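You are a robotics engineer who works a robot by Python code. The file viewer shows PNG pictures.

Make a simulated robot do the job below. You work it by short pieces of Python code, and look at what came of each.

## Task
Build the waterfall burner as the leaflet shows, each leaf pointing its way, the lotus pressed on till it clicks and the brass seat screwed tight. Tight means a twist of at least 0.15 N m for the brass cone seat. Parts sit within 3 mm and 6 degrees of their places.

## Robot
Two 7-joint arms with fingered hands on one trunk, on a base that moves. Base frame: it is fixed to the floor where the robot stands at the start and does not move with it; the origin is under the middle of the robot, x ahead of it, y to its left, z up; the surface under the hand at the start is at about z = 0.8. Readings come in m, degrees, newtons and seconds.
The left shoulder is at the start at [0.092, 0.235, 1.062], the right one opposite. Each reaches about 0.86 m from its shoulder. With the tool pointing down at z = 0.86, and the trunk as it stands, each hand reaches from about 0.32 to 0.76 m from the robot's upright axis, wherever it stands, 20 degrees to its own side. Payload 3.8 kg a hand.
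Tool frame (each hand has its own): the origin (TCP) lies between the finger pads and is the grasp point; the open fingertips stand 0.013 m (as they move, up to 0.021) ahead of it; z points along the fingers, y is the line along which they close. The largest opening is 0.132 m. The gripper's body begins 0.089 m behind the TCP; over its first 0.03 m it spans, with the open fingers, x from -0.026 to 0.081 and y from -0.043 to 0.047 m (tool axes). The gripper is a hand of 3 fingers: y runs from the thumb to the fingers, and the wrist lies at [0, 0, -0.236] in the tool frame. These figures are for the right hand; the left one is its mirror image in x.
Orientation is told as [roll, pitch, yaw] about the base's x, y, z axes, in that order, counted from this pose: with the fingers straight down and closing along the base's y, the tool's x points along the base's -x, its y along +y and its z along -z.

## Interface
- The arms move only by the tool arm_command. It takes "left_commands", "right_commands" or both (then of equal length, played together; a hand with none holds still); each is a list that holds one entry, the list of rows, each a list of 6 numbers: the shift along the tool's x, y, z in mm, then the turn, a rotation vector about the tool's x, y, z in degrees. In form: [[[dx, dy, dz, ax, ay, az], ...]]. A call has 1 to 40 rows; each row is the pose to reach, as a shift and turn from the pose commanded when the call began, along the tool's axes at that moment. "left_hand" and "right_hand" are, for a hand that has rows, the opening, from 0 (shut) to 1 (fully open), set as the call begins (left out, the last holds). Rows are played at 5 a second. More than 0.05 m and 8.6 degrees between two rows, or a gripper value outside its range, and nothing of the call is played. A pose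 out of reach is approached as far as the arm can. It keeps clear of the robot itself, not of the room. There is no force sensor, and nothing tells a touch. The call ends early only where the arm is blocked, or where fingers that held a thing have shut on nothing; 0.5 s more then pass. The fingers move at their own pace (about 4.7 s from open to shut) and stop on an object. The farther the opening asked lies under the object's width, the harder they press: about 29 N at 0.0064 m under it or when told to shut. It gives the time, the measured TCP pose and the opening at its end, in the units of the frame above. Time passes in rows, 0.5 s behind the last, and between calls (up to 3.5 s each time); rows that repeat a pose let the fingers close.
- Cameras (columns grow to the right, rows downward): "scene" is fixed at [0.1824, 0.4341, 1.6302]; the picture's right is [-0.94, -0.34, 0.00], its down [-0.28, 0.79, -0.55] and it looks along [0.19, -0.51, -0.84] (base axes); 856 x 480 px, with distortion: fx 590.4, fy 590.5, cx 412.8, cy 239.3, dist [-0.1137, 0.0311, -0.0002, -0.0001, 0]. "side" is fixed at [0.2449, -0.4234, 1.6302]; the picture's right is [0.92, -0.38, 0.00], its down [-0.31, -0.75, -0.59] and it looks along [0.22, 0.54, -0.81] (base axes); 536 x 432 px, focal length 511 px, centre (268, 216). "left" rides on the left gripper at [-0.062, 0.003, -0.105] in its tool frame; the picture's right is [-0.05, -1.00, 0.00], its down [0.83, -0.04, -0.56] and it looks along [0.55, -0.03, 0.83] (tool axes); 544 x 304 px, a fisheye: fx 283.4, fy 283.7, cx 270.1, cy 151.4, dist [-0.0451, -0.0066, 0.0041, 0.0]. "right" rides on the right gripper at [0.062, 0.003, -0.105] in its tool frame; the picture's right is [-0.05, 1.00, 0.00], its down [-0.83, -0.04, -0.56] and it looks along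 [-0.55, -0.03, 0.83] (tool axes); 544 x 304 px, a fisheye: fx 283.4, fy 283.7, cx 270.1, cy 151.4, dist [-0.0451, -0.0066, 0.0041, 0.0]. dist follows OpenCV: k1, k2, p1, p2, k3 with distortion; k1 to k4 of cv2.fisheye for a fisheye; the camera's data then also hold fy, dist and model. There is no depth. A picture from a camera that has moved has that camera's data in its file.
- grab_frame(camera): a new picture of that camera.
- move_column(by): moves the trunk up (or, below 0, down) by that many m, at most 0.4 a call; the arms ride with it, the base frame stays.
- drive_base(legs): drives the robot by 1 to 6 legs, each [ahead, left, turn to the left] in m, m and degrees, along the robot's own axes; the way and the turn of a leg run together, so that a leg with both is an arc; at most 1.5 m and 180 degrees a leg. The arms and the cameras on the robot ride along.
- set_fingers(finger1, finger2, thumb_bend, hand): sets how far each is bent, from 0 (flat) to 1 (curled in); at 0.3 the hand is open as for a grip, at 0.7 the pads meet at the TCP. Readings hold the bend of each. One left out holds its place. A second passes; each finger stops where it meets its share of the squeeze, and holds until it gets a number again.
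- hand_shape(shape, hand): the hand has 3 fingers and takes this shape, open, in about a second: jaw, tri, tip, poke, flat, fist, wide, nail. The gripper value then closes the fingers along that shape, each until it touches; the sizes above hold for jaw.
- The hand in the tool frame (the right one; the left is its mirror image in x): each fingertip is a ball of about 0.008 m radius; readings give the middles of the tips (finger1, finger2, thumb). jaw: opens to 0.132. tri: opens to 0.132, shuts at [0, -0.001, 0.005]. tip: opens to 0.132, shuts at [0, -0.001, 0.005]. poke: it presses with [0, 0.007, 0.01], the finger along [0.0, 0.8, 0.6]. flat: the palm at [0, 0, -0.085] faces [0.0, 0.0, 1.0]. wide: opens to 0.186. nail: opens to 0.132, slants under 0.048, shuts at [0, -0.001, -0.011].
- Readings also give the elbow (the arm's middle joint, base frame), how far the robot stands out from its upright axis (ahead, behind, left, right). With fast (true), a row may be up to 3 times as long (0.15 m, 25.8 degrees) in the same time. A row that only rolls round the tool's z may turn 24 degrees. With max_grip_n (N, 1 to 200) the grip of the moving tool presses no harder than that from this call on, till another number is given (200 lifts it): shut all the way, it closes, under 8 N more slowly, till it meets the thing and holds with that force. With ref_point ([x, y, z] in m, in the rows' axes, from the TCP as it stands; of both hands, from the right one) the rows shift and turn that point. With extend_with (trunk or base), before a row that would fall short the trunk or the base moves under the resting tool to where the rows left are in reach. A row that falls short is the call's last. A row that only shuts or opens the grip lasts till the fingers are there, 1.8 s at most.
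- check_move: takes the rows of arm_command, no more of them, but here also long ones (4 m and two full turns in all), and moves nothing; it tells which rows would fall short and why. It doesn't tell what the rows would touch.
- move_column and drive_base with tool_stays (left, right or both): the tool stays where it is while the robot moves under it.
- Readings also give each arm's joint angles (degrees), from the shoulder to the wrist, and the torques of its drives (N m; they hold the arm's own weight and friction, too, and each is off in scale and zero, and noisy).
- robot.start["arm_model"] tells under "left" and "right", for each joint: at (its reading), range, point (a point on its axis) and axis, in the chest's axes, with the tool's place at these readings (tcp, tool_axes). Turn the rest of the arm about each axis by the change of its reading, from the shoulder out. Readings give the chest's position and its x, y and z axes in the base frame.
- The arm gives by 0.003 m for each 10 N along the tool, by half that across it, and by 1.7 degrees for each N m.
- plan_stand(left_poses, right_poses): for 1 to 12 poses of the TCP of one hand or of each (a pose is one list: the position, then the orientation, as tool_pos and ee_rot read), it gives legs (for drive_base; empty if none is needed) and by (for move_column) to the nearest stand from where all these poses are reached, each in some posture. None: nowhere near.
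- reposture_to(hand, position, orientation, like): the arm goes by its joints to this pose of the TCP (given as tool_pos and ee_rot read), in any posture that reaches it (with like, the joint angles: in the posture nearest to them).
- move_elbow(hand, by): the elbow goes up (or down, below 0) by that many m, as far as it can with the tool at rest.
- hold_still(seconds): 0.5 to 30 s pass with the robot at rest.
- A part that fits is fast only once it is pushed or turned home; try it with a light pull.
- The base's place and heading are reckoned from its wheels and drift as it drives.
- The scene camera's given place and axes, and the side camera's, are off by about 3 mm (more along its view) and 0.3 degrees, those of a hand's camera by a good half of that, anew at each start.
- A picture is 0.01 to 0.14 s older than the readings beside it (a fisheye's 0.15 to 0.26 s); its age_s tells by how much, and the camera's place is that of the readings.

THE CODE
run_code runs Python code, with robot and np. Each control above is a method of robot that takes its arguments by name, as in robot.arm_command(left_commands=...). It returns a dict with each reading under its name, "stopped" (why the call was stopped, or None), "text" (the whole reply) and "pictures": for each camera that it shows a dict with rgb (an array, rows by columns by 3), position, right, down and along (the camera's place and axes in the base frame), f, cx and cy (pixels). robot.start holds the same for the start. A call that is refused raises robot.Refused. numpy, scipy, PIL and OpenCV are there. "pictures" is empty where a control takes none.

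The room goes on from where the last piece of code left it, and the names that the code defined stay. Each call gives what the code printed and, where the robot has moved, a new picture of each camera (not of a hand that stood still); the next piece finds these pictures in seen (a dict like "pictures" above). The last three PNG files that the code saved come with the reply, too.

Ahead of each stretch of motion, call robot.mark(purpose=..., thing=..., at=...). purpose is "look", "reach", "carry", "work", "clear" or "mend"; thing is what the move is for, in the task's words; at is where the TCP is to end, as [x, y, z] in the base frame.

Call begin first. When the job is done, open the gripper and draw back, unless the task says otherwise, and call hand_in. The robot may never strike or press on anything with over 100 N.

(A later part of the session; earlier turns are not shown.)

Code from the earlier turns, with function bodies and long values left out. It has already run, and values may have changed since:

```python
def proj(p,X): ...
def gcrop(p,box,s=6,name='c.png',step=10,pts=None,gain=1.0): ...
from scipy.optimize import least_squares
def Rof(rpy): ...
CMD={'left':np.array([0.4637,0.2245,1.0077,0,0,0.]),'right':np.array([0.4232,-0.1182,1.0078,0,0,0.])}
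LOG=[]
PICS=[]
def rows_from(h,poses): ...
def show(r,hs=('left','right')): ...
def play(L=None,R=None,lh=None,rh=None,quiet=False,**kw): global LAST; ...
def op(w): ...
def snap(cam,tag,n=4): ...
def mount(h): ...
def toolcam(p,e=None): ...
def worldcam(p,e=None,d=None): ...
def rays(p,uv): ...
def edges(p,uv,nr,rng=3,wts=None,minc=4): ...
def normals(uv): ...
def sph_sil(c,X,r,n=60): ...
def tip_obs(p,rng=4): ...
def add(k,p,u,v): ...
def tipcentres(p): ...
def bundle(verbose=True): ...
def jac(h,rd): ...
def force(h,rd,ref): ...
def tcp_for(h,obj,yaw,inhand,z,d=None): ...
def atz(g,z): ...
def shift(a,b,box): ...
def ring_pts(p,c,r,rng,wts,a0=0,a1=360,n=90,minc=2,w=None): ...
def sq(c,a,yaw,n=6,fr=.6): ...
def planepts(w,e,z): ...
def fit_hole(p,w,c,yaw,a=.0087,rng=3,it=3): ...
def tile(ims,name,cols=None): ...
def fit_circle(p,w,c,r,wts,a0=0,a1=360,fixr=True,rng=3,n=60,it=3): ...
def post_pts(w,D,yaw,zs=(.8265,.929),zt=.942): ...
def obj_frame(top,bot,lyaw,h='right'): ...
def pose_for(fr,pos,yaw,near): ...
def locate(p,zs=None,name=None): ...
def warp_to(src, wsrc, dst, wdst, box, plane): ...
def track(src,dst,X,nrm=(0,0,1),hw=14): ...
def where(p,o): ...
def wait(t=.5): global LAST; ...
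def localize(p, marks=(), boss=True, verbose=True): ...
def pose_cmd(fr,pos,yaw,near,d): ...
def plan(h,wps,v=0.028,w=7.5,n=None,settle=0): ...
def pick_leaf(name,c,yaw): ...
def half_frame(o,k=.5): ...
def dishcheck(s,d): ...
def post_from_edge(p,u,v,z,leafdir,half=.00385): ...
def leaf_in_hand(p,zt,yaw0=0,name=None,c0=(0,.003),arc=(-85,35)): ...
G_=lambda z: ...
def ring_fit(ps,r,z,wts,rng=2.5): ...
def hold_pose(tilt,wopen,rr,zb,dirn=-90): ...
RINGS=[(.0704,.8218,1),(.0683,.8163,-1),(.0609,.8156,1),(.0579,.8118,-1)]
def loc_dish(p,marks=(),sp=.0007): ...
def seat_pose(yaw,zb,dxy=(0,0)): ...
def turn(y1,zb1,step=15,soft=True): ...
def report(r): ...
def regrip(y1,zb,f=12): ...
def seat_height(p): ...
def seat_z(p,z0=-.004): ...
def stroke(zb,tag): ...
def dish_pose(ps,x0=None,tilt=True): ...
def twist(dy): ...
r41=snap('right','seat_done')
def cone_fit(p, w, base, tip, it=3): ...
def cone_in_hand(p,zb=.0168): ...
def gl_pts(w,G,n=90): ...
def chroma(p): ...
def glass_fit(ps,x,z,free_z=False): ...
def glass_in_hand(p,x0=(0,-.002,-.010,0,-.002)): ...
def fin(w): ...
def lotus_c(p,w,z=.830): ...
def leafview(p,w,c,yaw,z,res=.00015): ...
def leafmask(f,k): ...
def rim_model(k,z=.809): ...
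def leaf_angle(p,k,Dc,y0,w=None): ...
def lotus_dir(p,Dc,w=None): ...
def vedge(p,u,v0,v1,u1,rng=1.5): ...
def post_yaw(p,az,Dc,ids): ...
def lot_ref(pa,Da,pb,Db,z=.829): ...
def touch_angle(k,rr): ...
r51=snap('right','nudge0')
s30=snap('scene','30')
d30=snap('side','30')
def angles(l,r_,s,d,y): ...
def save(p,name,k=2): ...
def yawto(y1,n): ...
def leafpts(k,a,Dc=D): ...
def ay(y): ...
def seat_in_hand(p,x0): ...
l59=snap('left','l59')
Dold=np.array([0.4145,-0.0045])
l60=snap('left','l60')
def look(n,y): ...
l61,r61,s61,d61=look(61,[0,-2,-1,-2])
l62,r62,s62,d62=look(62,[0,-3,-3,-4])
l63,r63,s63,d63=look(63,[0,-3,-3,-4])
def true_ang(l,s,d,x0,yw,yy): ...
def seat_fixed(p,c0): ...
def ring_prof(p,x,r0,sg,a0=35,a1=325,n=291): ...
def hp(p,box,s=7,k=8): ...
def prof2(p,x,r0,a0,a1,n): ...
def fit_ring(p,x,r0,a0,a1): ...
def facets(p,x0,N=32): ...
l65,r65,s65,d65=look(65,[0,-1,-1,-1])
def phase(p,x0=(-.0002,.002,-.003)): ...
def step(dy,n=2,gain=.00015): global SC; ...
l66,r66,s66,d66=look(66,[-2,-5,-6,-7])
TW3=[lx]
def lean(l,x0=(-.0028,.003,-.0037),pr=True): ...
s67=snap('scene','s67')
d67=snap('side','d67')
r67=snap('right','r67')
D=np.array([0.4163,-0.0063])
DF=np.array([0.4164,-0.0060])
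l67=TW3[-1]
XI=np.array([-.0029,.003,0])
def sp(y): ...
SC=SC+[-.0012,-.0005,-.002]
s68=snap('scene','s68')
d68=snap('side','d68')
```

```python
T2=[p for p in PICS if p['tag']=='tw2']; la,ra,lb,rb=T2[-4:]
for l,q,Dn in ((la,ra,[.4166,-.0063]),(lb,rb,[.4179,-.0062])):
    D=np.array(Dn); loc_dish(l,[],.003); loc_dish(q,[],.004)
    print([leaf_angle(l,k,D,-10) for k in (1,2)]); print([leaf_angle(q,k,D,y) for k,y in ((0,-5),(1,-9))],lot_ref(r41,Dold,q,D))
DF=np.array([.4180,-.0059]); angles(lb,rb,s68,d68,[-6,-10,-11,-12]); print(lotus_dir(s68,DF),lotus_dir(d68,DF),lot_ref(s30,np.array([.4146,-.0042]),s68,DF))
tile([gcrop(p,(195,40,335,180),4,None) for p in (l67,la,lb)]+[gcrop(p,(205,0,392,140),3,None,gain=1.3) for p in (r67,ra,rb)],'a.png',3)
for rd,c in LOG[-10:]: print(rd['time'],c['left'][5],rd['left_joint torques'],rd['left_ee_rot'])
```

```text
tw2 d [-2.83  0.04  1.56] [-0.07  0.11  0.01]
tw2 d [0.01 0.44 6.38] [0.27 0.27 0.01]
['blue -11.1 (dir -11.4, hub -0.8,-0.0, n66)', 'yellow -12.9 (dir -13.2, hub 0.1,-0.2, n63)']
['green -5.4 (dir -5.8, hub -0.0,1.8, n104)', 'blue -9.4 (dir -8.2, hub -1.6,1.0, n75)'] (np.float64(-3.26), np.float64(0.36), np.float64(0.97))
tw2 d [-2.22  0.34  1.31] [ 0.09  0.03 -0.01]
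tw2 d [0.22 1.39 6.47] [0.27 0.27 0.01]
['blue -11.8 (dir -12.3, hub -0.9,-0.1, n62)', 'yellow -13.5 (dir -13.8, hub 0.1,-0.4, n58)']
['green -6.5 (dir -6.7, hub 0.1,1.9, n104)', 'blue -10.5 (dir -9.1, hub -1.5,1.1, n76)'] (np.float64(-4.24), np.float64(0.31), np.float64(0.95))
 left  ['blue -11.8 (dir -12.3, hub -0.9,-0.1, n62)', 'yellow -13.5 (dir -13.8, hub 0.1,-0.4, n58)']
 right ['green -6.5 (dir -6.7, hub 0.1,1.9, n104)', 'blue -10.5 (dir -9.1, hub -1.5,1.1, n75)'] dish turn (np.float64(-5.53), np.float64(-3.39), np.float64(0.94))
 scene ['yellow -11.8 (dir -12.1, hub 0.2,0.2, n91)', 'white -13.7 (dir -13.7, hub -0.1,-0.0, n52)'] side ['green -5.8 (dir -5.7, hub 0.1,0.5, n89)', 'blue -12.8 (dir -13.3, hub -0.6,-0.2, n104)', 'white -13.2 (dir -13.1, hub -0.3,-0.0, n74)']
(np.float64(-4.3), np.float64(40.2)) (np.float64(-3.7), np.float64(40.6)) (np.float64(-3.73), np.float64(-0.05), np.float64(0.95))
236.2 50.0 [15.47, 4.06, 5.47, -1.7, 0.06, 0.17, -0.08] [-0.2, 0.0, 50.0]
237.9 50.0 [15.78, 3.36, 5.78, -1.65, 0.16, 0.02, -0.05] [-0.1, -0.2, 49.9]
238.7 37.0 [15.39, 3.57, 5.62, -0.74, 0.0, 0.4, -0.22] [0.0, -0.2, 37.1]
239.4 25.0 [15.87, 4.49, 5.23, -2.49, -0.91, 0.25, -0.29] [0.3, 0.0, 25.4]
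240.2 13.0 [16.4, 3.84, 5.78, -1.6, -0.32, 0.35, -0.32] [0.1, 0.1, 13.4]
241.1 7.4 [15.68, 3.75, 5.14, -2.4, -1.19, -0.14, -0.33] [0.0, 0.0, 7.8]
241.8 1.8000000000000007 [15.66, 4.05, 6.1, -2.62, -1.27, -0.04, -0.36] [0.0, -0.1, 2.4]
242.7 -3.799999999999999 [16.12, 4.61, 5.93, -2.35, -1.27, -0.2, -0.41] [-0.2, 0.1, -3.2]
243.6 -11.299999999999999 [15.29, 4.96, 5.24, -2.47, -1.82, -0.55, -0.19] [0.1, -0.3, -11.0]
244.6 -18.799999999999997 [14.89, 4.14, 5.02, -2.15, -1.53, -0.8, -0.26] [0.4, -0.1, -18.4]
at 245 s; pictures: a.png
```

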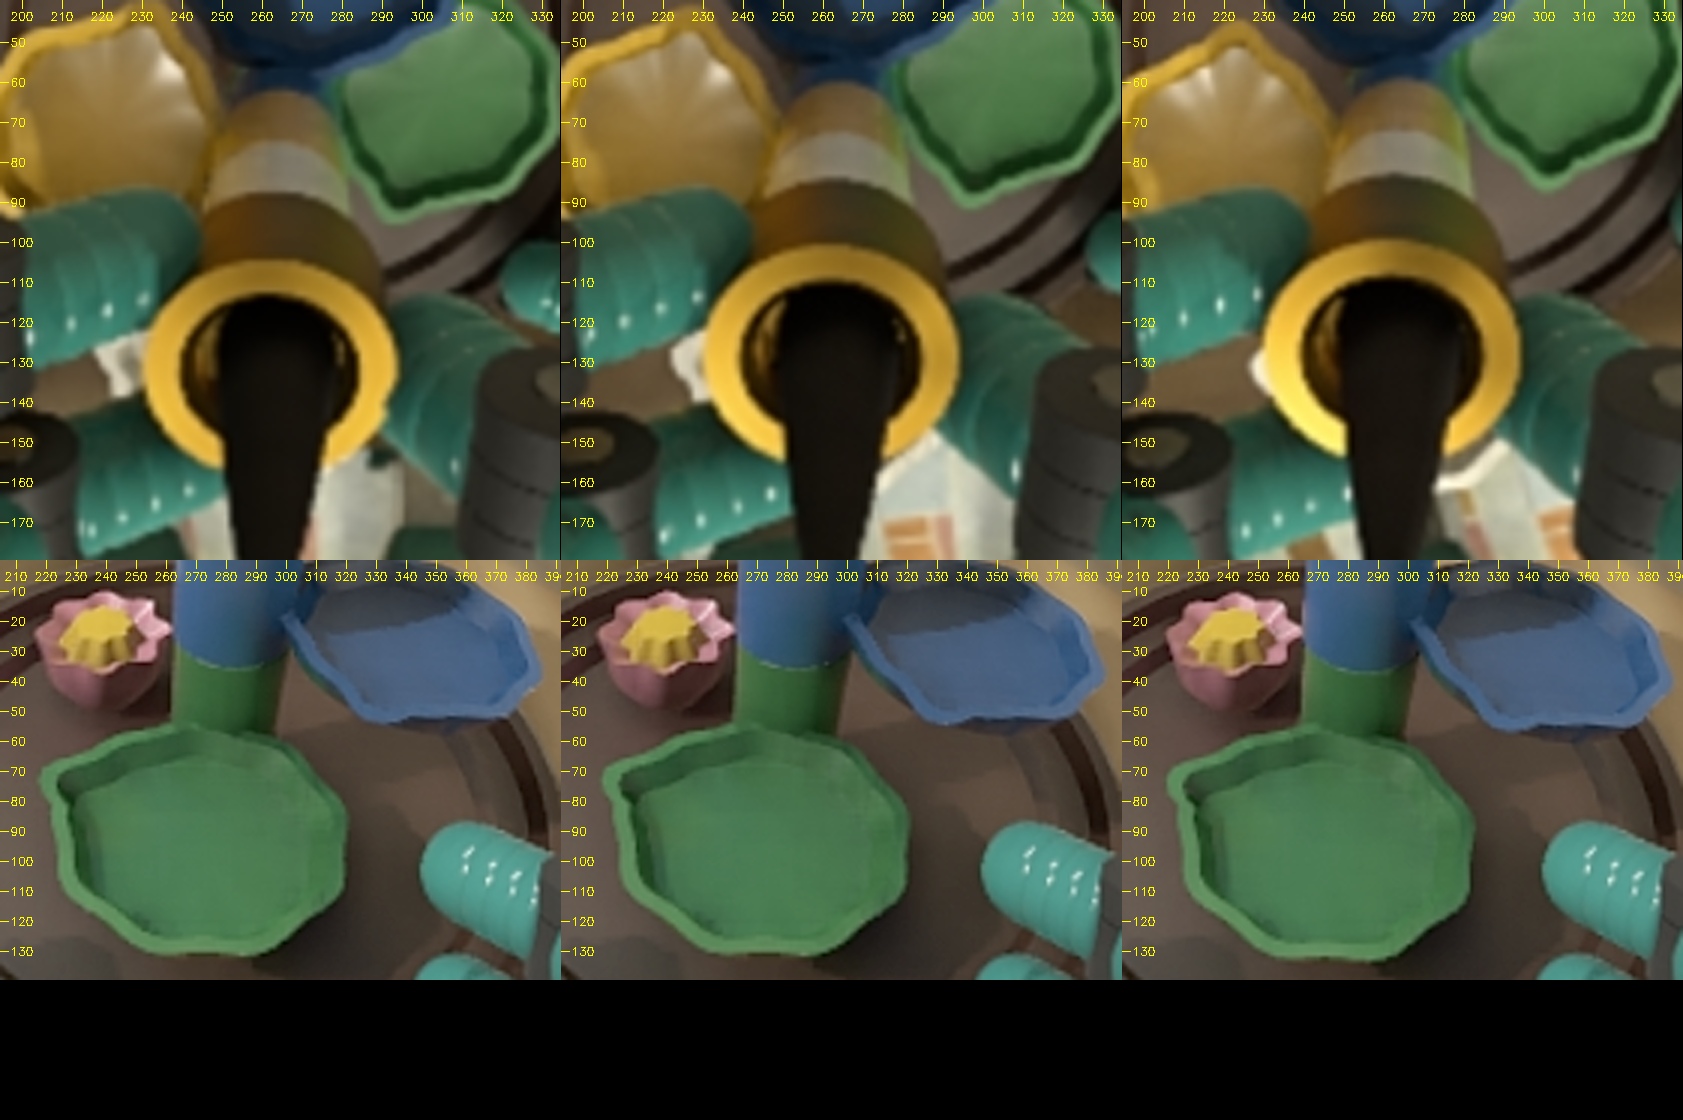

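```python
D=np.array([.4179,-.0062]); g0=CMD['left'].copy()
g=np.r_[np.r_[D+[.0006,.0012],.9490]-Rof([0,0,14])@np.array([0.0003,.0024,0]),0,0,14]
robot.mark(purpose='mend',thing='brass seat',at=g[:3].tolist())
rows=[np.r_[g0[:3]+(g[:3]-g0[:3])*u,0,0,y] for u,y in ((0,-17.8),(0,-16.8),(0,-15.8),(.1,-13.5),(.35,-7),(.65,1),(.9,8.5),(1,13),(1,14),(1,14))]
r=play(rows,lh=.038/.186,quiet=True); report(r); print(r['left_fingertips'],r['left_joint torques'])
l69=snap('left','l69',8); r69=snap('right','r69'); s69=snap('scene','s69'); d69=snap('side','d69')
DF=dish_pose([s69,d69],np.r_[DF,0,0,0],tilt=False)[:2]; D=DF+[-.0001,-.0003]
def full(l,q,s,d,y):
    loc_dish(l,[],.003); loc_dish(q,[],.004)
    print(' left ',[leaf_angle(l,k,D,y[k]) for k in (0,1,2)]); print(' right',[leaf_angle(q,k,D,y[k]) for k in (0,1)])
    print(' scene',[leaf_angle(s,k,DF,y[k]) for k in (2,3)],'side',[leaf_angle(d,k,DF,y[k]) for k in (0,1,3)])
    print(' dish: right',float(lot_ref(r41,Dold,q,D)[0])-.4,'scene',float(lot_ref(s30,np.array([.4146,-.0042]),s,DF)[0])-.4,'abs',float(lotus_dir(s,DF)[0]),float(lotus_dir(d,DF)[0]))
full(l69,r69,s69,d69,[-6,-10,-11,-12]); x,e=seat_in_hand(l69,[0,.002,-.003]); phase(l69,x); lean(l69,x)
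```

```text
t 246.7 yaw 14.0 [-0.1, 0.0, 14.1] z 0.9494 err [-0.3 -0.8  0.4] F [0.1 0.4 0.8] tau7 -0.06 q7 14.5 w 0.0381 | right F [  0.9  -2.9 -15.5]
[[-0.0113, 0.0271, 0.0051], [0.0118, 0.0271, 0.0047], [-0.0004, -0.0285, 0.0041]] [16.16, 4.12, 5.06, -1.11, -0.09, 0.0, -0.06]
dish at [ 0.4179 -0.006 ] dz -0.0 tilt [-0. -0.]
l69 d [-1.25 -1.98  0.79] [-0.25  0.1   0.04]
r69 d [0.69 1.04 6.4 ] [0.2  0.25 0.03]
 left  ['green -6.2 (dir -5.7, hub 0.5,0.9, n73)', 'blue -9.6 (dir -10.5, hub -1.3,-0.4, n94)', 'yellow -11.5 (dir -10.8, hub -0.5,-0.5, n68)']
 right ['green -6.1 (dir -6.7, hub -0.2,1.8, n105)', 'blue -10.1 (dir -8.8, hub -1.8,1.1, n73)']
 scene ['yellow -12.1 (dir -11.7, hub -0.2,0.2, n88)', 'white -13.1 (dir -13.1, hub -0.2,0.0, n52)'] side ['green -5.6 (dir -5.5, hub 0.1,0.6, n96)', 'blue -11.8 (dir -12.0, hub -0.8,0.0, n76)', 'white -13.9 (dir -13.8, hub -0.2,0.0, n88)']
 dish: right -3.9699999999999998 scene -4.04 abs -4.3 -3.6
l69 seat top in tool [ 0.28  3.09 -3.23] 103 0.54
 seat phase [(0.019, -2.2), (0.009, -3.1)] both -2.7
l69 seat top in tool [ 0.27  3.09 -3.24] 103 0.54
  lean mm [-0.8 -0.7] seat by cmd [ 0.4186 -0.0043] dish by cmd [ 0.4194 -0.0036]
at 247 s; pictures: scene, left, side
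```

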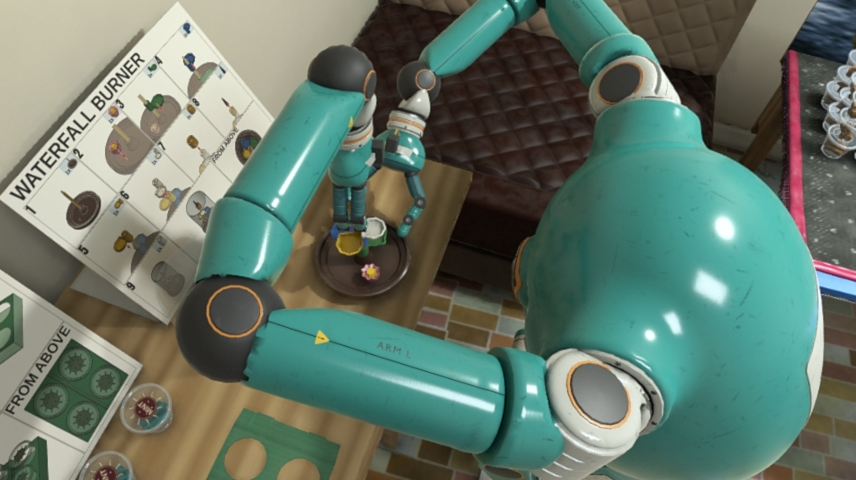

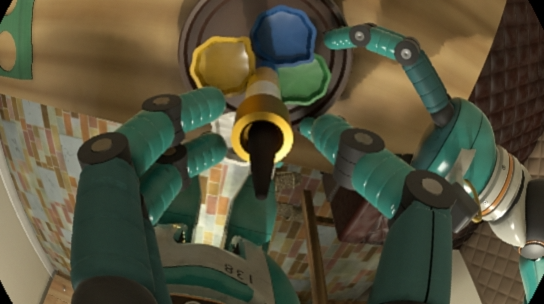

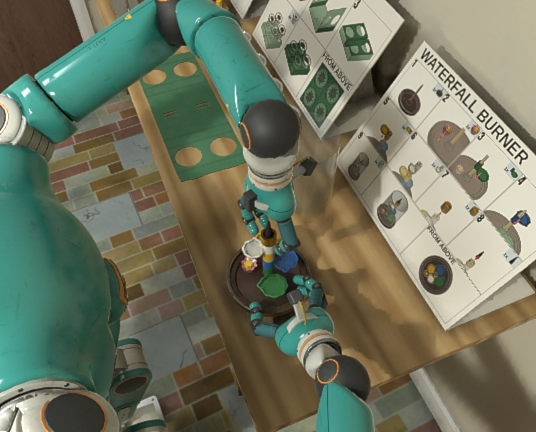

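```python
g=CMD['left'].copy()
robot.mark(purpose='work',thing='brass seat',at=g[:3].tolist())
r=play([g],lh=.011/.186,max_grip_n=200,quiet=True); report(r); print(r['left_fingertips'])
XI=np.array([0,.003,0]); SC=CMD['left'][:3]+Rof(CMD['left'][3:])@XI; RB=l69['rd']; XL=np.array([0,.003,-.003])
def ph(p,x):
    o=facets(p,x); A=sum(a for a,_ in o)/sum(w for _,w in o); return np.degrees(np.angle(A))/32,abs(A)
PH=-2.7
def step2(dy,n=2,dxyz=(0,0,0)):
    global SC,XL,PH
    SC=SC+dxyz; y0=CMD['left'][5]; r=play([sp(y0+dy*k/n) for k in range(1,n+1)],quiet=True); report(r); print('  ',r['left_fingertips'])
    l=snap('left','tw4'); q=snap('right','tw4'); XL,_=seat_in_hand(l,XL); a,amp=ph(l,XL)
    dd=(a-PH-dy/2+5.625)%11.25-5.625+dy/2; PH=a
    sh=shift(r69,q,(250,0,300,50)); print('   seat turned',round(dd,1),'amp',round(amp,3),'dish in right cam',shift(r69,q,(215,5,263,50)),sh)
    return r,dd,sh
for k in range(4):
    r,dd,sh=step2(-8)
    if r['left_joint torques'][6]<-.52 or np.abs(sh[:2]).max()>3.5 or abs(XL[0])>.004 or (k>1 and dd>-1.5): print('stop'); break
```

```text
t 248.0 yaw 14.0 [-0.1, 0.0, 14.1] z 0.9487 err [-1.4 -0.3 -0.3] F [-0.8  1.3  2.7] tau7 -0.03 q7 14.5 w 0.0207 | right F [  1.6  -2.  -16.7]
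[[-0.0127, 0.0162, 0.0042], [0.0115, 0.0175, 0.0042], [-0.0006, -0.016, 0.0031]]
t 248.8 yaw 6.0 [0.0, 0.1, 6.3] z 0.9484 err [ 0.  -2.1 -0.6] F [2.3 2.4 3.5] tau7 -0.18 q7 7.0 w 0.0206 | right F [  1.2  -4.  -15. ]
   [[-0.0127, 0.0162, 0.0042], [0.0117, 0.0161, 0.0043], [-0.0006, -0.016, 0.0031]]
tw4 seat top in tool [-0.13  2.49 -4.74] 117 0.54
   seat turned -2.1 amp 0.009 dish in right cam [-0.09  0.08  1.  ] [-0.01  0.12  1.  ]
t 249.5 yaw -2.0 [0.2, 0.3, -1.7] z 0.9493 err [-1.5 -1.4  0.3] F [4.2 1.6 4.8] tau7 -0.3 q7 -1.1 w 0.0201 | right F [  1.1  -4.5 -14.8]
   [[-0.0115, 0.0167, 0.0045], [0.0119, 0.0151, 0.0033], [-0.0006, -0.016, 0.0031]]
tw4 seat top in tool [-1.03  2.21 -4.52] 120 0.52
   seat turned -2.2 amp 0.004 dish in right cam [0.41 0.11 1.  ] [0.48 0.16 0.99]
t 250.1 yaw -10.0 [0.1, 0.0, -9.4] z 0.9495 err [-1.4 -1.4  0.5] F [2.5 1.  3.3] tau7 -0.4 q7 -8.2 w 0.0198 | right F [  1.   -4.3 -14.3]
   [[-0.0123, 0.0174, 0.0051], [0.0119, 0.0151, 0.0033], [-0.0006, -0.016, 0.0031]]
tw4 seat top in tool [-1.46  2.26 -4.32] 117 0.54
   seat turned 0.9 amp 0.007 dish in right cam [0.67 0.16 0.99] [0.72 0.23 0.99]
stop
at 250 s; pictures: scene, left, side
```

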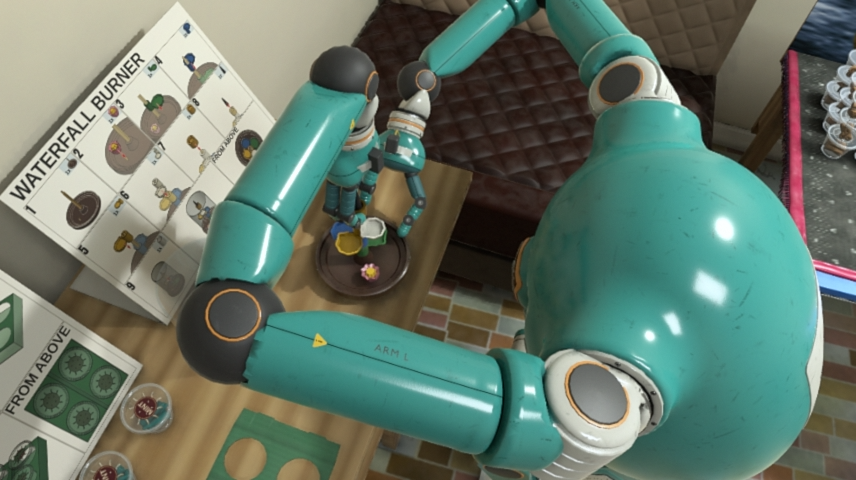

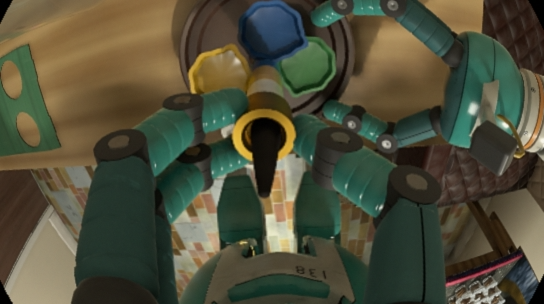

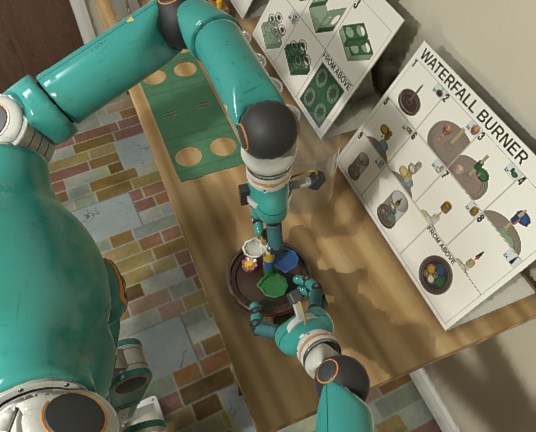

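```python
for k in range(2):
    r,dd,sh=step2(-7)
    if r['left_joint torques'][6]<-.5 or np.abs(sh[:2]).max()>3.5 or abs(XL[0])>.004: print('stop'); break
```

```text
t 251.0 yaw -17.0 [0.2, 0.2, -17.2] z 0.95 err [-4.2 -0.2  1. ] F [5.3 0.5 3.5] tau7 -0.17 q7 -15.5 w 0.0194 | right F [  0.8  -3.8 -14.5]
   [[-0.0124, 0.0181, 0.0048], [0.0119, 0.0135, 0.0041], [-0.0006, -0.016, 0.0031]]
tw4 seat top in tool [-1.87  2.48 -3.82] 115 0.54
   seat turned 0.5 amp 0.012 dish in right cam [1.65 0.16 0.99] [1.74 0.28 0.99]
t 251.9 yaw -24.0 [0.0, 0.3, -24.0] z 0.9498 err [-3.4 -0.   0.8] F [ 3.8 -0.1  1.5] tau7 -0.23 q7 -22.3 w 0.0194 | right F [  1.3  -3.4 -16.1]
   [[-0.0124, 0.0181, 0.0048], [0.0123, 0.0122, 0.0043], [-0.0006, -0.016, 0.0031]]
tw4 seat top in tool [-3.19  2.37 -4.27] 116 0.5
   seat turned -0.4 amp 0.013 dish in right cam [2.59 0.41 0.99] [2.63 0.62 0.98]
at 252 s; pictures: scene, left, side
```

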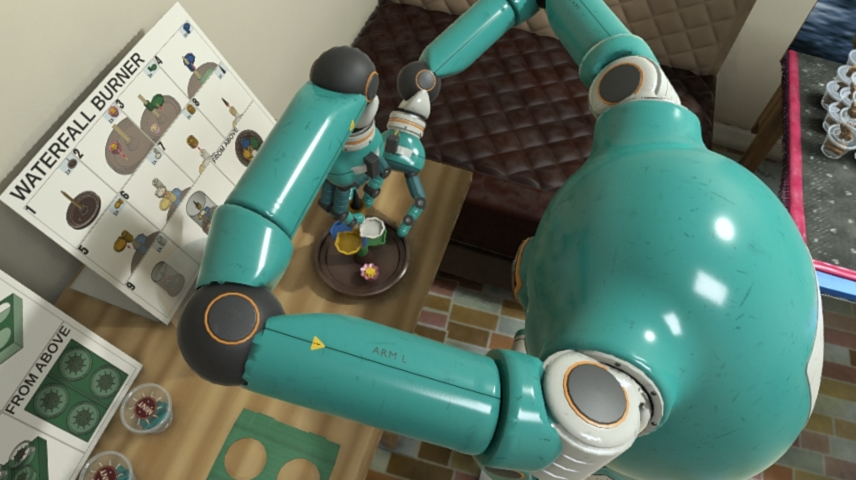

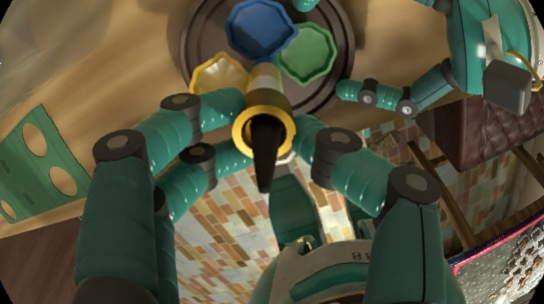

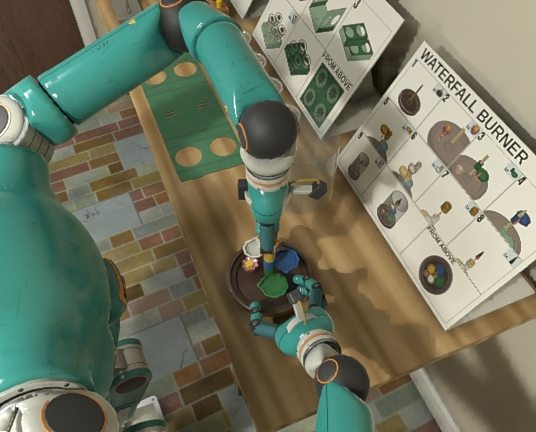

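```python
robot.mark(purpose='mend',thing='leaves',at=CMD['left'][:3].tolist())
def meas(n,y):
    global D,DF,XL,PH
    l=snap('left',f'l{n}'); q=snap('right',f'r{n}'); s=snap('scene',f's{n}'); d=snap('side',f'd{n}')
    DF=dish_pose([s,d],np.r_[DF,0,0,0],tilt=False)[:2]; D=DF+[-.0001,-.0003]
    full(l,q,s,d,y); lean(l,XL); XL,_=seat_in_hand(l,XL); PH,amp=ph(l,XL); print(' phase',round(PH,1),round(amp,3)); return l,q,s,d
print('phase before',PH)
y0=CMD['left'][5]; S0=SC.copy(); rows=[]
for u,dy in ((.2,4),(.5,9),(.8,14),(1,17),(1,18.5),(1,19.5)):
    SC=S0+u*np.array([.0008,0,0]); rows.append(sp(y0+dy))
r=play(rows,quiet=True); report(r); print(r['left_fingertips'])
l70,r70,s70,d70=meas(70,[-7,-10,-12,-13])
```

```text
phase before 5.296836862698151
t 253.4 yaw -4.5 [0.1, 0.1, -5.1] z 0.9489 err [-4.1 -2.3 -0.1] F [5.5 1.9 2. ] tau7 0.13 q7 -3.9 w 0.0191 | right F [ -0.5  -5.4 -13.6]
[[-0.0124, 0.0181, 0.0048], [0.0123, 0.0122, 0.0043], [-0.0006, -0.016, 0.0031]]
dish at [ 0.4196 -0.0066] dz -0.0 tilt [-0. -0.]
l70 d [-3.73 -1.59  0.18] [-0.    0.08  0.01]
r70 d [1.2  1.44 6.29] [0.24 0.24 0.  ]
 left  ['green -5.7 (dir -5.6, hub 0.2,1.1, n87)', 'blue -9.6 (dir -10.1, hub -1.1,-0.2, n70)', 'yellow -10.8 (dir -10.6, hub -0.3,-0.5, n67)']
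 right ['green -6.5 (dir -6.8, hub 0.1,1.8, n105)', 'blue -9.9 (dir -8.6, hub -1.6,1.1, n66)']
 scene ['yellow -10.5 (dir -10.7, hub 0.2,0.2, n86)', 'white -13.0 (dir -12.6, hub -0.1,-0.2, n52)'] side ['green -6.0 (dir -6.1, hub 0.1,0.5, n86)', 'blue -11.7 (dir -12.0, hub -0.6,-0.1, n86)', 'white -10.3 (dir -9.8, hub -0.1,-0.3, n71)']
 dish: right -5.2 scene -4.58 abs -3.8 -4.7
l70 seat top in tool [-3.55  2.51 -4.09] 120 0.5
  lean mm [-0.8  0.2] seat by cmd [ 0.4227 -0.0051] dish by cmd [ 0.4235 -0.0053]
l70 seat top in tool [-3.55  2.51 -4.09] 120 0.5
 phase -1.0 0.007
at 253 s; pictures: scene, left, side
```

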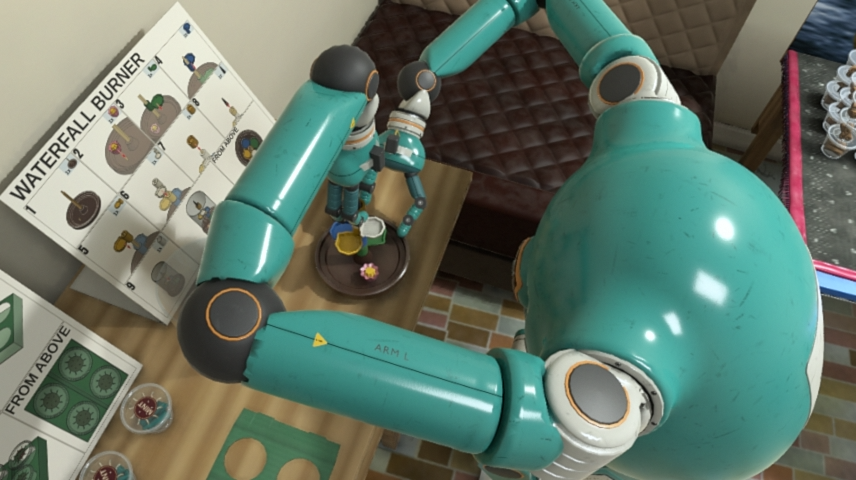

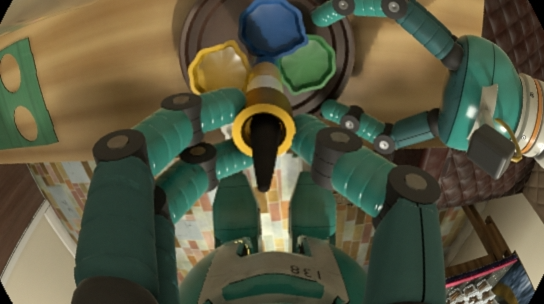

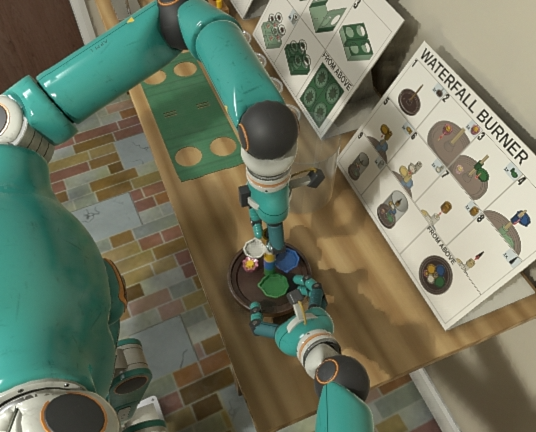

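```python
y0=CMD['left'][5]; S0=SC.copy(); rows=[]
for k in range(1,16):
    SC=S0+min(k/4,1)*np.array([-.0023,-.0006,0]); rows.append(sp(y0+.42*k))
r=play(rows,quiet=True); report(r); print(r['left_fingertips'])
l71,r71,s71,d71=meas(71,[-5,-7,-7,-7])
```

```text
t 256.7 yaw 1.8 [0.0, 0.1, 1.5] z 0.9489 err [-1.9 -2.1 -0.1] F [-0.1  1.6  1.9] tau7 0.14 q7 2.4 w 0.0191 | right F [  0.4  -3.4 -15.1]
[[-0.0124, 0.0181, 0.0048], [0.0123, 0.0122, 0.0043], [-0.0006, -0.016, 0.0031]]
dish at [ 0.4195 -0.0067] dz -0.0 tilt [-0. -0.]
l71 d [-1.54 -1.65  0.17] [-0.04  0.13  0.01]
r71 d [1.03 1.24 6.28] [0.23 0.26 0.02]
 left  ['green -4.3 (dir -4.0, hub 0.3,1.1, n87)', 'blue -6.5 (dir -7.3, hub -1.2,-0.4, n69)', 'yellow -7.2 (dir -6.7, hub -0.4,-0.5, n63)']
 right ['green -4.5 (dir -4.6, hub 0.0,1.8, n105)', 'blue -6.8 (dir -5.5, hub -1.6,1.1, n74)']
 scene ['yellow -6.9 (dir -7.1, hub 0.2,0.3, n83)', 'white -9.1 (dir -8.7, hub -0.3,-0.2, n57)'] side ['green -3.3 (dir -3.5, hub -0.1,0.5, n95)', 'blue -8.4 (dir -8.7, hub -0.7,-0.1, n78)', 'white -7.3 (dir -7.5, hub -0.4,0.2, n75)']
 dish: right -5.140000000000001 scene -4.640000000000001 abs -3.7 -3.4
l71 seat top in tool [-3.12  2.61 -3.84] 117 0.56
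  lean mm [-1.2 -0. ] seat by cmd [ 0.4201 -0.0052] dish by cmd [ 0.4213 -0.0052]
l71 seat top in tool [-3.12  2.61 -3.84] 117 0.56
 phase 1.6 0.005
at 257 s; pictures: scene, left, side
```

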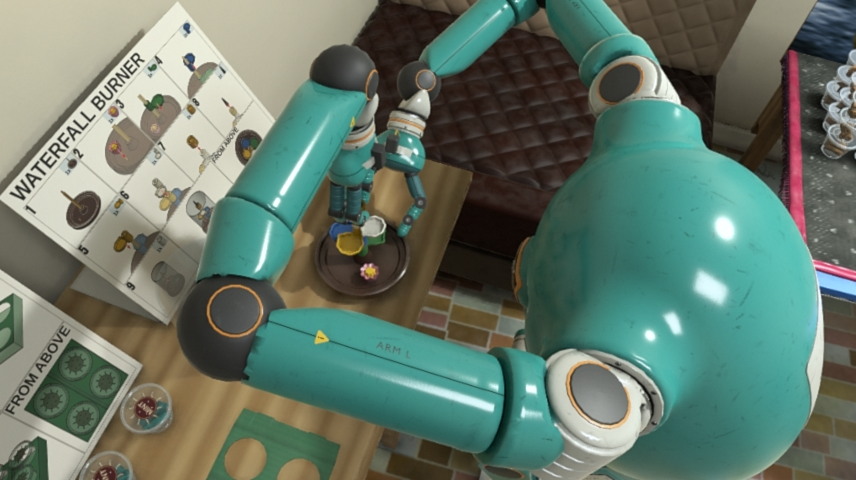

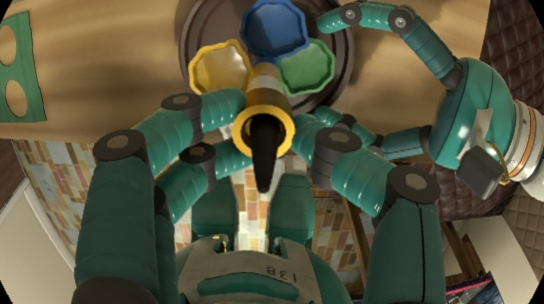

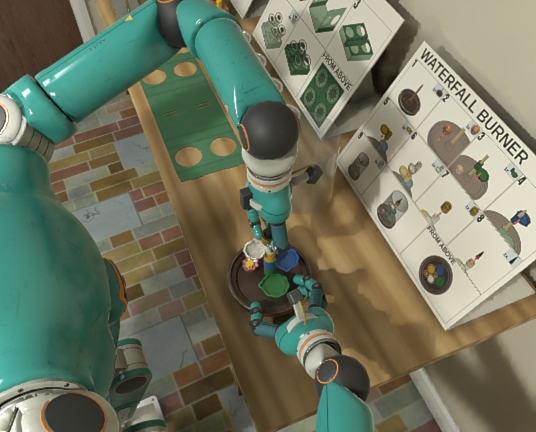

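```python
y0=CMD['left'][5]; S0=SC.copy(); rows=[]
for k in range(1,19):
    SC=S0+min(k/4,1)*np.array([0,-.0004,0]); rows.append(sp(y0+.42*k))
r=play(rows,quiet=True); report(r); print(r['left_fingertips'])
l72,r72,s72,d72=meas(72,[-2,-3,-3,-4])
```

```text
t 260.6 yaw 9.4 [0.2, -0.1, 9.0] z 0.9493 err [-1.2 -1.1  0.3] F [1.6 2.5 2.3] tau7 0.21 q7 10.0 w 0.0191 | right F [  0.1  -2.3 -15.9]
[[-0.0125, 0.0167, 0.0038], [0.0121, 0.0136, 0.004], [-0.0006, -0.016, 0.0031]]
dish at [ 0.4194 -0.0066] dz -0.0 tilt [-0. -0.]
l72 d [-0.96 -1.11 -0.02] [ 0.03  0.   -0.01]
r72 d [1.38 0.77 6.54] [0.29 0.23 0.01]
 left  ['green -1.3 (dir -0.9, hub 0.3,1.1, n86)', 'blue -2.2 (dir -2.9, hub -1.2,-0.4, n87)', 'yellow -2.1 (dir -2.0, hub -0.1,-0.3, n62)']
 right ['green -1.8 (dir -2.0, hub -0.0,1.9, n105)', 'blue -2.8 (dir -1.2, hub -1.6,1.1, n72)']
 scene ['yellow -2.9 (dir -2.6, hub -0.2,0.2, n86)', 'white -3.9 (dir -3.5, hub -0.3,-0.2, n58)'] side ['green -1.3 (dir -1.2, hub 0.1,0.6, n85)', 'blue -4.8 (dir -4.9, hub -0.7,0.0, n79)', 'white -2.1 (dir -2.2, hub -0.4,0.1, n80)']
 dish: right -4.930000000000001 scene -4.38 abs -3.6 -2.8
l72 seat top in tool [-2.88  2.41 -3.94] 113 0.53
  lean mm [-0.4  0.4] seat by cmd [ 0.4199 -0.0055] dish by cmd [ 0.4203 -0.0059]
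l72 seat top in tool [-2.88  2.41 -3.94] 113 0.53
 phase -4.7 0.009
at 261 s; pictures: scene, left, side
```

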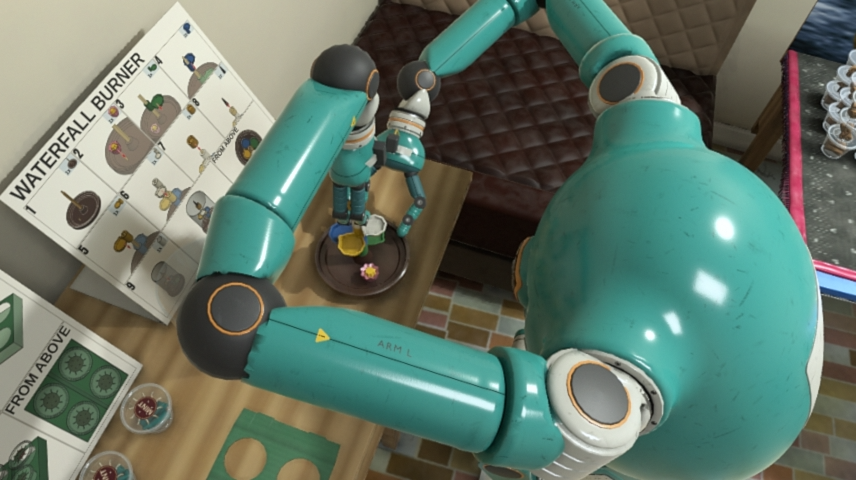

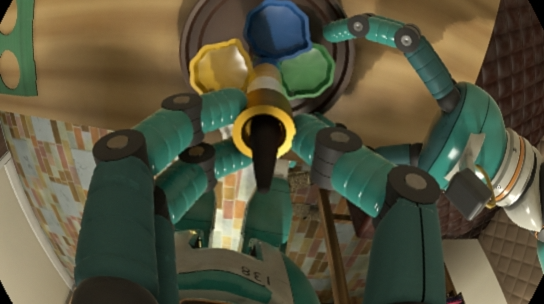

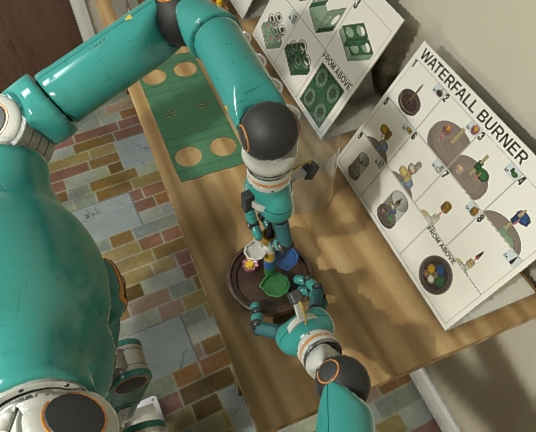

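```python
robot.mark(purpose='work',thing='brass seat',at=CMD['left'][:3].tolist())
XI=np.array([-.0029,.0025,0]); SC=CMD['left'][:3]+Rof(CMD['left'][3:])@XI+[0,-.0005,0]
y0=CMD['left'][5]
r=play([sp(y0+dy) for dy in (-7,-15.4,-23.8,-32.2,-38)],quiet=True); t7=r['left_joint torques'][6]
y1=CMD['left'][5]; un=float(np.clip(-t7/.024,4,15))
r2=play([sp(y1+un*k) for k in (.55,1)],quiet=True)
report(r); print(r['left_fingertips']); report(r2); print(un)
l73,r73,s73,d73=meas(73,[-4,-6,-6,-7])
```

```text
t 262.0 yaw -24.6 [0.1, 0.3, -28.3] z 0.9493 err [-1.1  1.9  0.3] F [ 6.  -1.7  1.9] tau7 -0.08 q7 -26.5 w 0.0186 | right F [  0.3  -2.7 -15.1]
[[-0.0125, 0.0185, 0.0038], [0.0121, 0.0078, 0.0028], [-0.0002, -0.0149, 0.0026]]
t 262.9 yaw -24.6 [0.2, 0.1, -24.5] z 0.9492 err [-1.4  1.5  0.2] F [ 5.9 -0.7  2.9] tau7 -0.02 q7 -22.5 w 0.0186 | right F [ -0.8  -4.8 -13.4]
4.0
dish at [ 0.4209 -0.007 ] dz -0.0 tilt [-0. -0.]
l73 d [-2.79  1.04 -0.27] [-0.08  0.12  0.01]
r73 d [1.3  1.68 6.14] [ 0.27  0.25 -0.04]
 left  ['green -4.3 (dir -3.4, hub 0.7,1.2, n88)', 'blue -5.6 (dir -5.9, hub -0.8,-0.1, n63)', 'yellow -5.9 (dir -6.0, hub 0.0,-0.0, n53)']
 right ['green -3.6 (dir -3.6, hub 0.2,1.9, n105)', 'blue -5.3 (dir -3.5, hub -1.4,1.3, n69)']
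 scene ['yellow -5.2 (dir -5.2, hub 0.0,0.2, n83)', 'white -7.2 (dir -6.6, hub -0.3,-0.3, n57)'] side ['green -2.6 (dir -2.8, hub -0.1,0.3, n82)', 'blue -7.5 (dir -8.3, hub -1.0,-0.4, n105)', 'white -5.8 (dir -5.9, hub -0.5,0.1, n88)']
 dish: right -6.19 scene -5.04 abs -4.6 -3.5
l73 seat top in tool [-6.66  2.49 -3.89] 120 0.52
  lean mm [-0.5  0.8] seat by cmd [ 0.4234 -0.0074] dish by cmd [ 0.4238 -0.0082]
l73 seat top in tool [-6.66  2.49 -3.89] 120 0.52
 phase 4.5 0.013
at 263 s; pictures: scene, left, side
```

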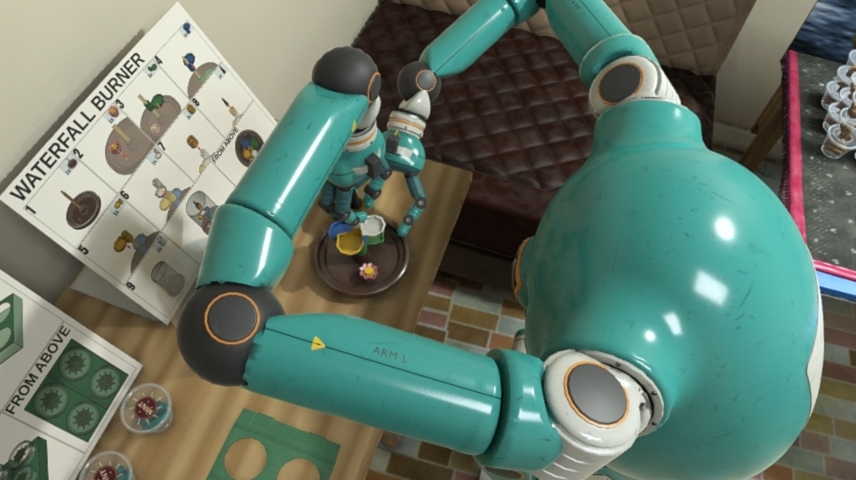

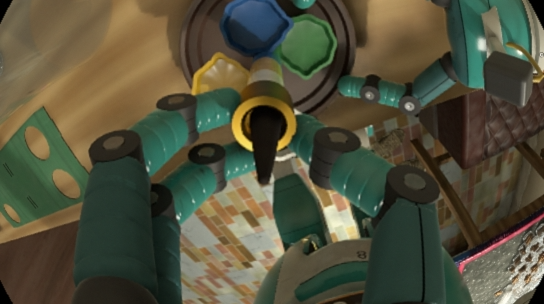

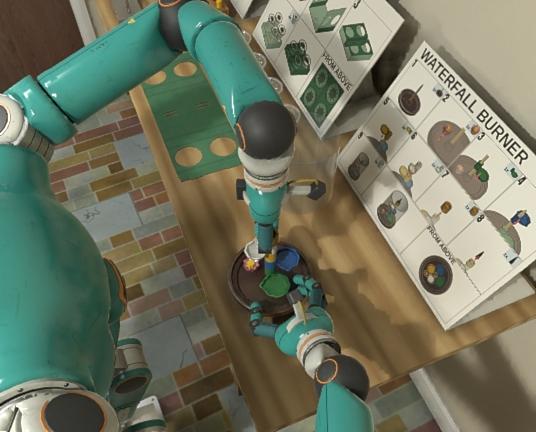

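```python
g0=CMD['left'].copy()
g=np.r_[np.r_[D+[.0005,.0012],.9490]-Rof([0,0,6])@np.array([0.0015,.0018,0]),0,0,6]
robot.mark(purpose='mend',thing='brass seat',at=g[:3].tolist())
rows=[np.r_[g0[:3]+(g[:3]-g0[:3])*u,0,0,y] for u,y in ((0,-24.3),(0,-24),(0,-23.5),(.1,-21.5),(.35,-15),(.65,-7),(.9,.5),(1,5),(1,6),(1,6))]
r=play(rows,lh=.038/.186,quiet=True); report(r); print(r['left_fingertips'],r['left_joint torques'])
XL=np.array([.0015,.0025,-.0035]); l74,r74,s74,d74=meas(74,[-4,-6,-6,-7])
```

```text
t 265.0 yaw 6.0 [0.0, -0.2, 5.9] z 0.9493 err [-0.3 -0.7  0.3] F [-0.2  0.7  1.1] tau7 -0.06 q7 5.9 w 0.0378 | right F [  0.3  -1.5 -16.2]
[[-0.0118, 0.0277, 0.0047], [0.0121, 0.0273, 0.0052], [0.0002, -0.028, 0.0041]] [15.76, 4.02, 5.36, -1.39, 0.0, 0.08, -0.06]
dish at [ 0.4207 -0.0071] dz -0.0 tilt [-0. -0.]
l74 d [-0.57 -0.97  0.53] [-0.09 -0.06  0.02]
r74 d [1.48 0.82 6.53] [ 0.26  0.28 -0.02]
 left  ['green -3.4 (dir -2.9, hub 0.4,1.1, n84)', 'blue -4.6 (dir -5.6, hub -1.2,-0.5, n98)', 'yellow -5.0 (dir -5.0, hub -0.1,-0.4, n61)']
 right ['green -3.6 (dir -3.8, hub 0.0,1.9, n105)', 'blue -5.5 (dir -3.8, hub -1.6,1.2, n71)']
 scene ['yellow -4.5 (dir -4.9, hub 0.3,0.3, n85)', 'white -7.5 (dir -6.9, hub -0.5,-0.3, n59)'] side ['green -2.2 (dir -2.6, hub -0.3,0.4, n90)', 'blue -7.0 (dir -7.1, hub -0.8,0.0, n70)', 'white -6.6 (dir -6.6, hub -0.3,0.0, n97)']
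 dish: right -5.99 scene -5.050000000000001 abs -4.7 -3.7
l74 seat top in tool [ 1.95  1.78 -3.38] 115 0.54
  lean mm [-0.1 -0. ] seat by cmd [ 0.421  -0.0062] dish by cmd [ 0.421  -0.0062]
l74 seat top in tool [ 1.95  1.78 -3.38] 115 0.54
 phase 4.4 0.01
at 265 s; pictures: scene, left, side
```

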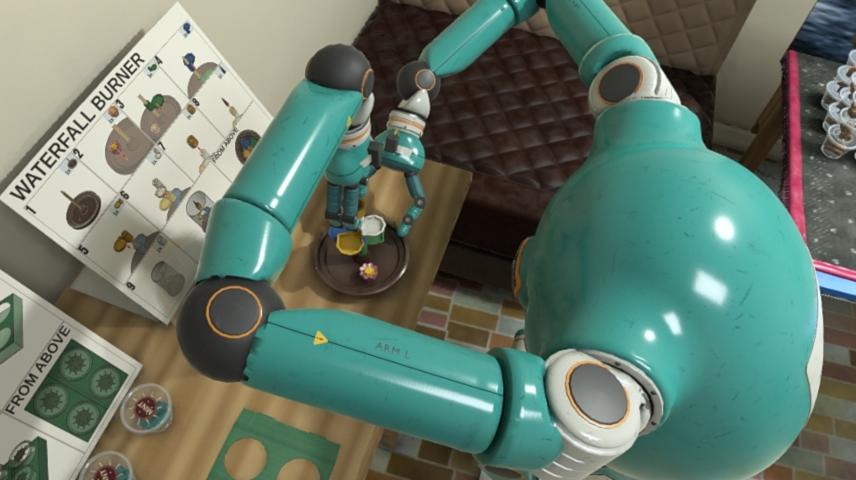

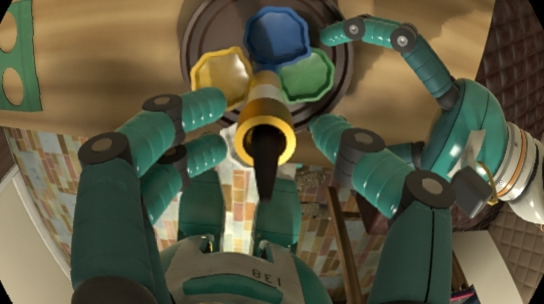

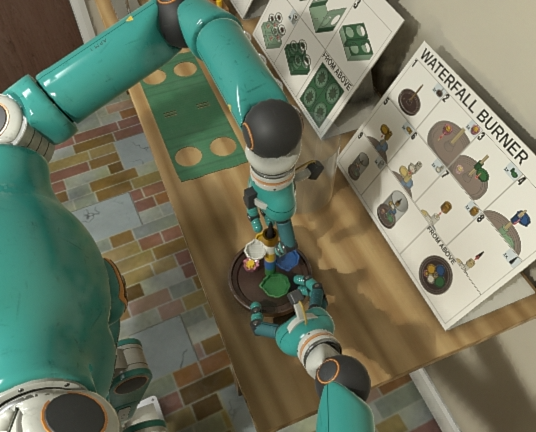

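```python
g=CMD['left'].copy()
robot.mark(purpose='mend',thing='leaves',at=g[:3].tolist())
r=play([g],lh=.011/.186,quiet=True); report(r); print(r['left_fingertips'])
XI=np.array([.0018,.0022,0]); SC=CMD['left'][:3]+Rof(CMD['left'][3:])@XI+[0,-.0005,0]
y0=CMD['left'][5]
r=play([sp(y0+dy) for dy in [3.5,6.5,8]+list(8+.42*np.arange(1,10))],quiet=True); report(r); print(r['left_fingertips'])
l75,r75,s75,d75=meas(75,[-2,-3,-2,-4])
```

```text
t 266.3 yaw 6.0 [0.1, -0.1, 6.2] z 0.9488 err [-0.4 -1.1 -0.2] F [-1.3  2.1  2.9] tau7 0.04 q7 6.2 w 0.019 | right F [ -0.1  -3.7 -14.7]
[[-0.0119, 0.0134, 0.0039], [0.012, 0.0183, 0.0044], [0.0006, -0.0163, 0.0032]]
t 269.0 yaw 17.8 [0.2, 0.1, 17.6] z 0.9498 err [-0.1 -0.2  0.8] F [-1.6 -1.9  2.3] tau7 0.08 q7 16.9 w 0.0189 | right F [  0.8  -0.3 -15.6]
[[-0.0115, 0.0114, 0.0029], [0.0121, 0.0186, 0.0053], [-0.0008, -0.0148, 0.0033]]
dish at [ 0.4189 -0.0066] dz -0.0 tilt [-0. -0.]
l75 d [-0.42 -1.06  0.  ] [-0.15  0.08  0.02]
r75 d [1.27 0.57 5.75] [0.21 0.34 0.01]
 left  ['green -1.0 (dir -1.0, hub 0.0,0.8, n79)', 'blue -1.9 (dir -3.3, hub -1.6,-0.8, n90)', 'yellow -1.8 (dir -0.6, hub -0.8,-0.8, n64)']
 right ['green -1.1 (dir -1.7, hub -0.4,1.7, n105)', 'blue -2.6 (dir -1.2, hub -1.9,1.0, n70)']
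 scene ['yellow -2.5 (dir -2.2, hub -0.2,-0.3, n91)', 'white -3.0 (dir -2.0, hub -0.6,-0.5, n63)'] side ['green -0.5 (dir -0.5, hub 0.0,0.6, n91)', 'blue -4.6 (dir -5.3, hub -1.1,-0.4, n104)', 'white -2.5 (dir -2.3, hub -0.6,-0.1, n94)']
 dish: right -4.46 scene -3.59 abs -3.9 -2.2
l75 seat top in tool [ 4.72  2.97 -4.4 ] 119 0.58
  lean mm [-2.  -1.1] seat by cmd [ 0.4174 -0.0066] dish by cmd [ 0.4194 -0.0055]
l75 seat top in tool [ 4.72  2.97 -4.4 ] 119 0.58
 phase -4.2 0.004
at 269 s; pictures: scene, left, side
```

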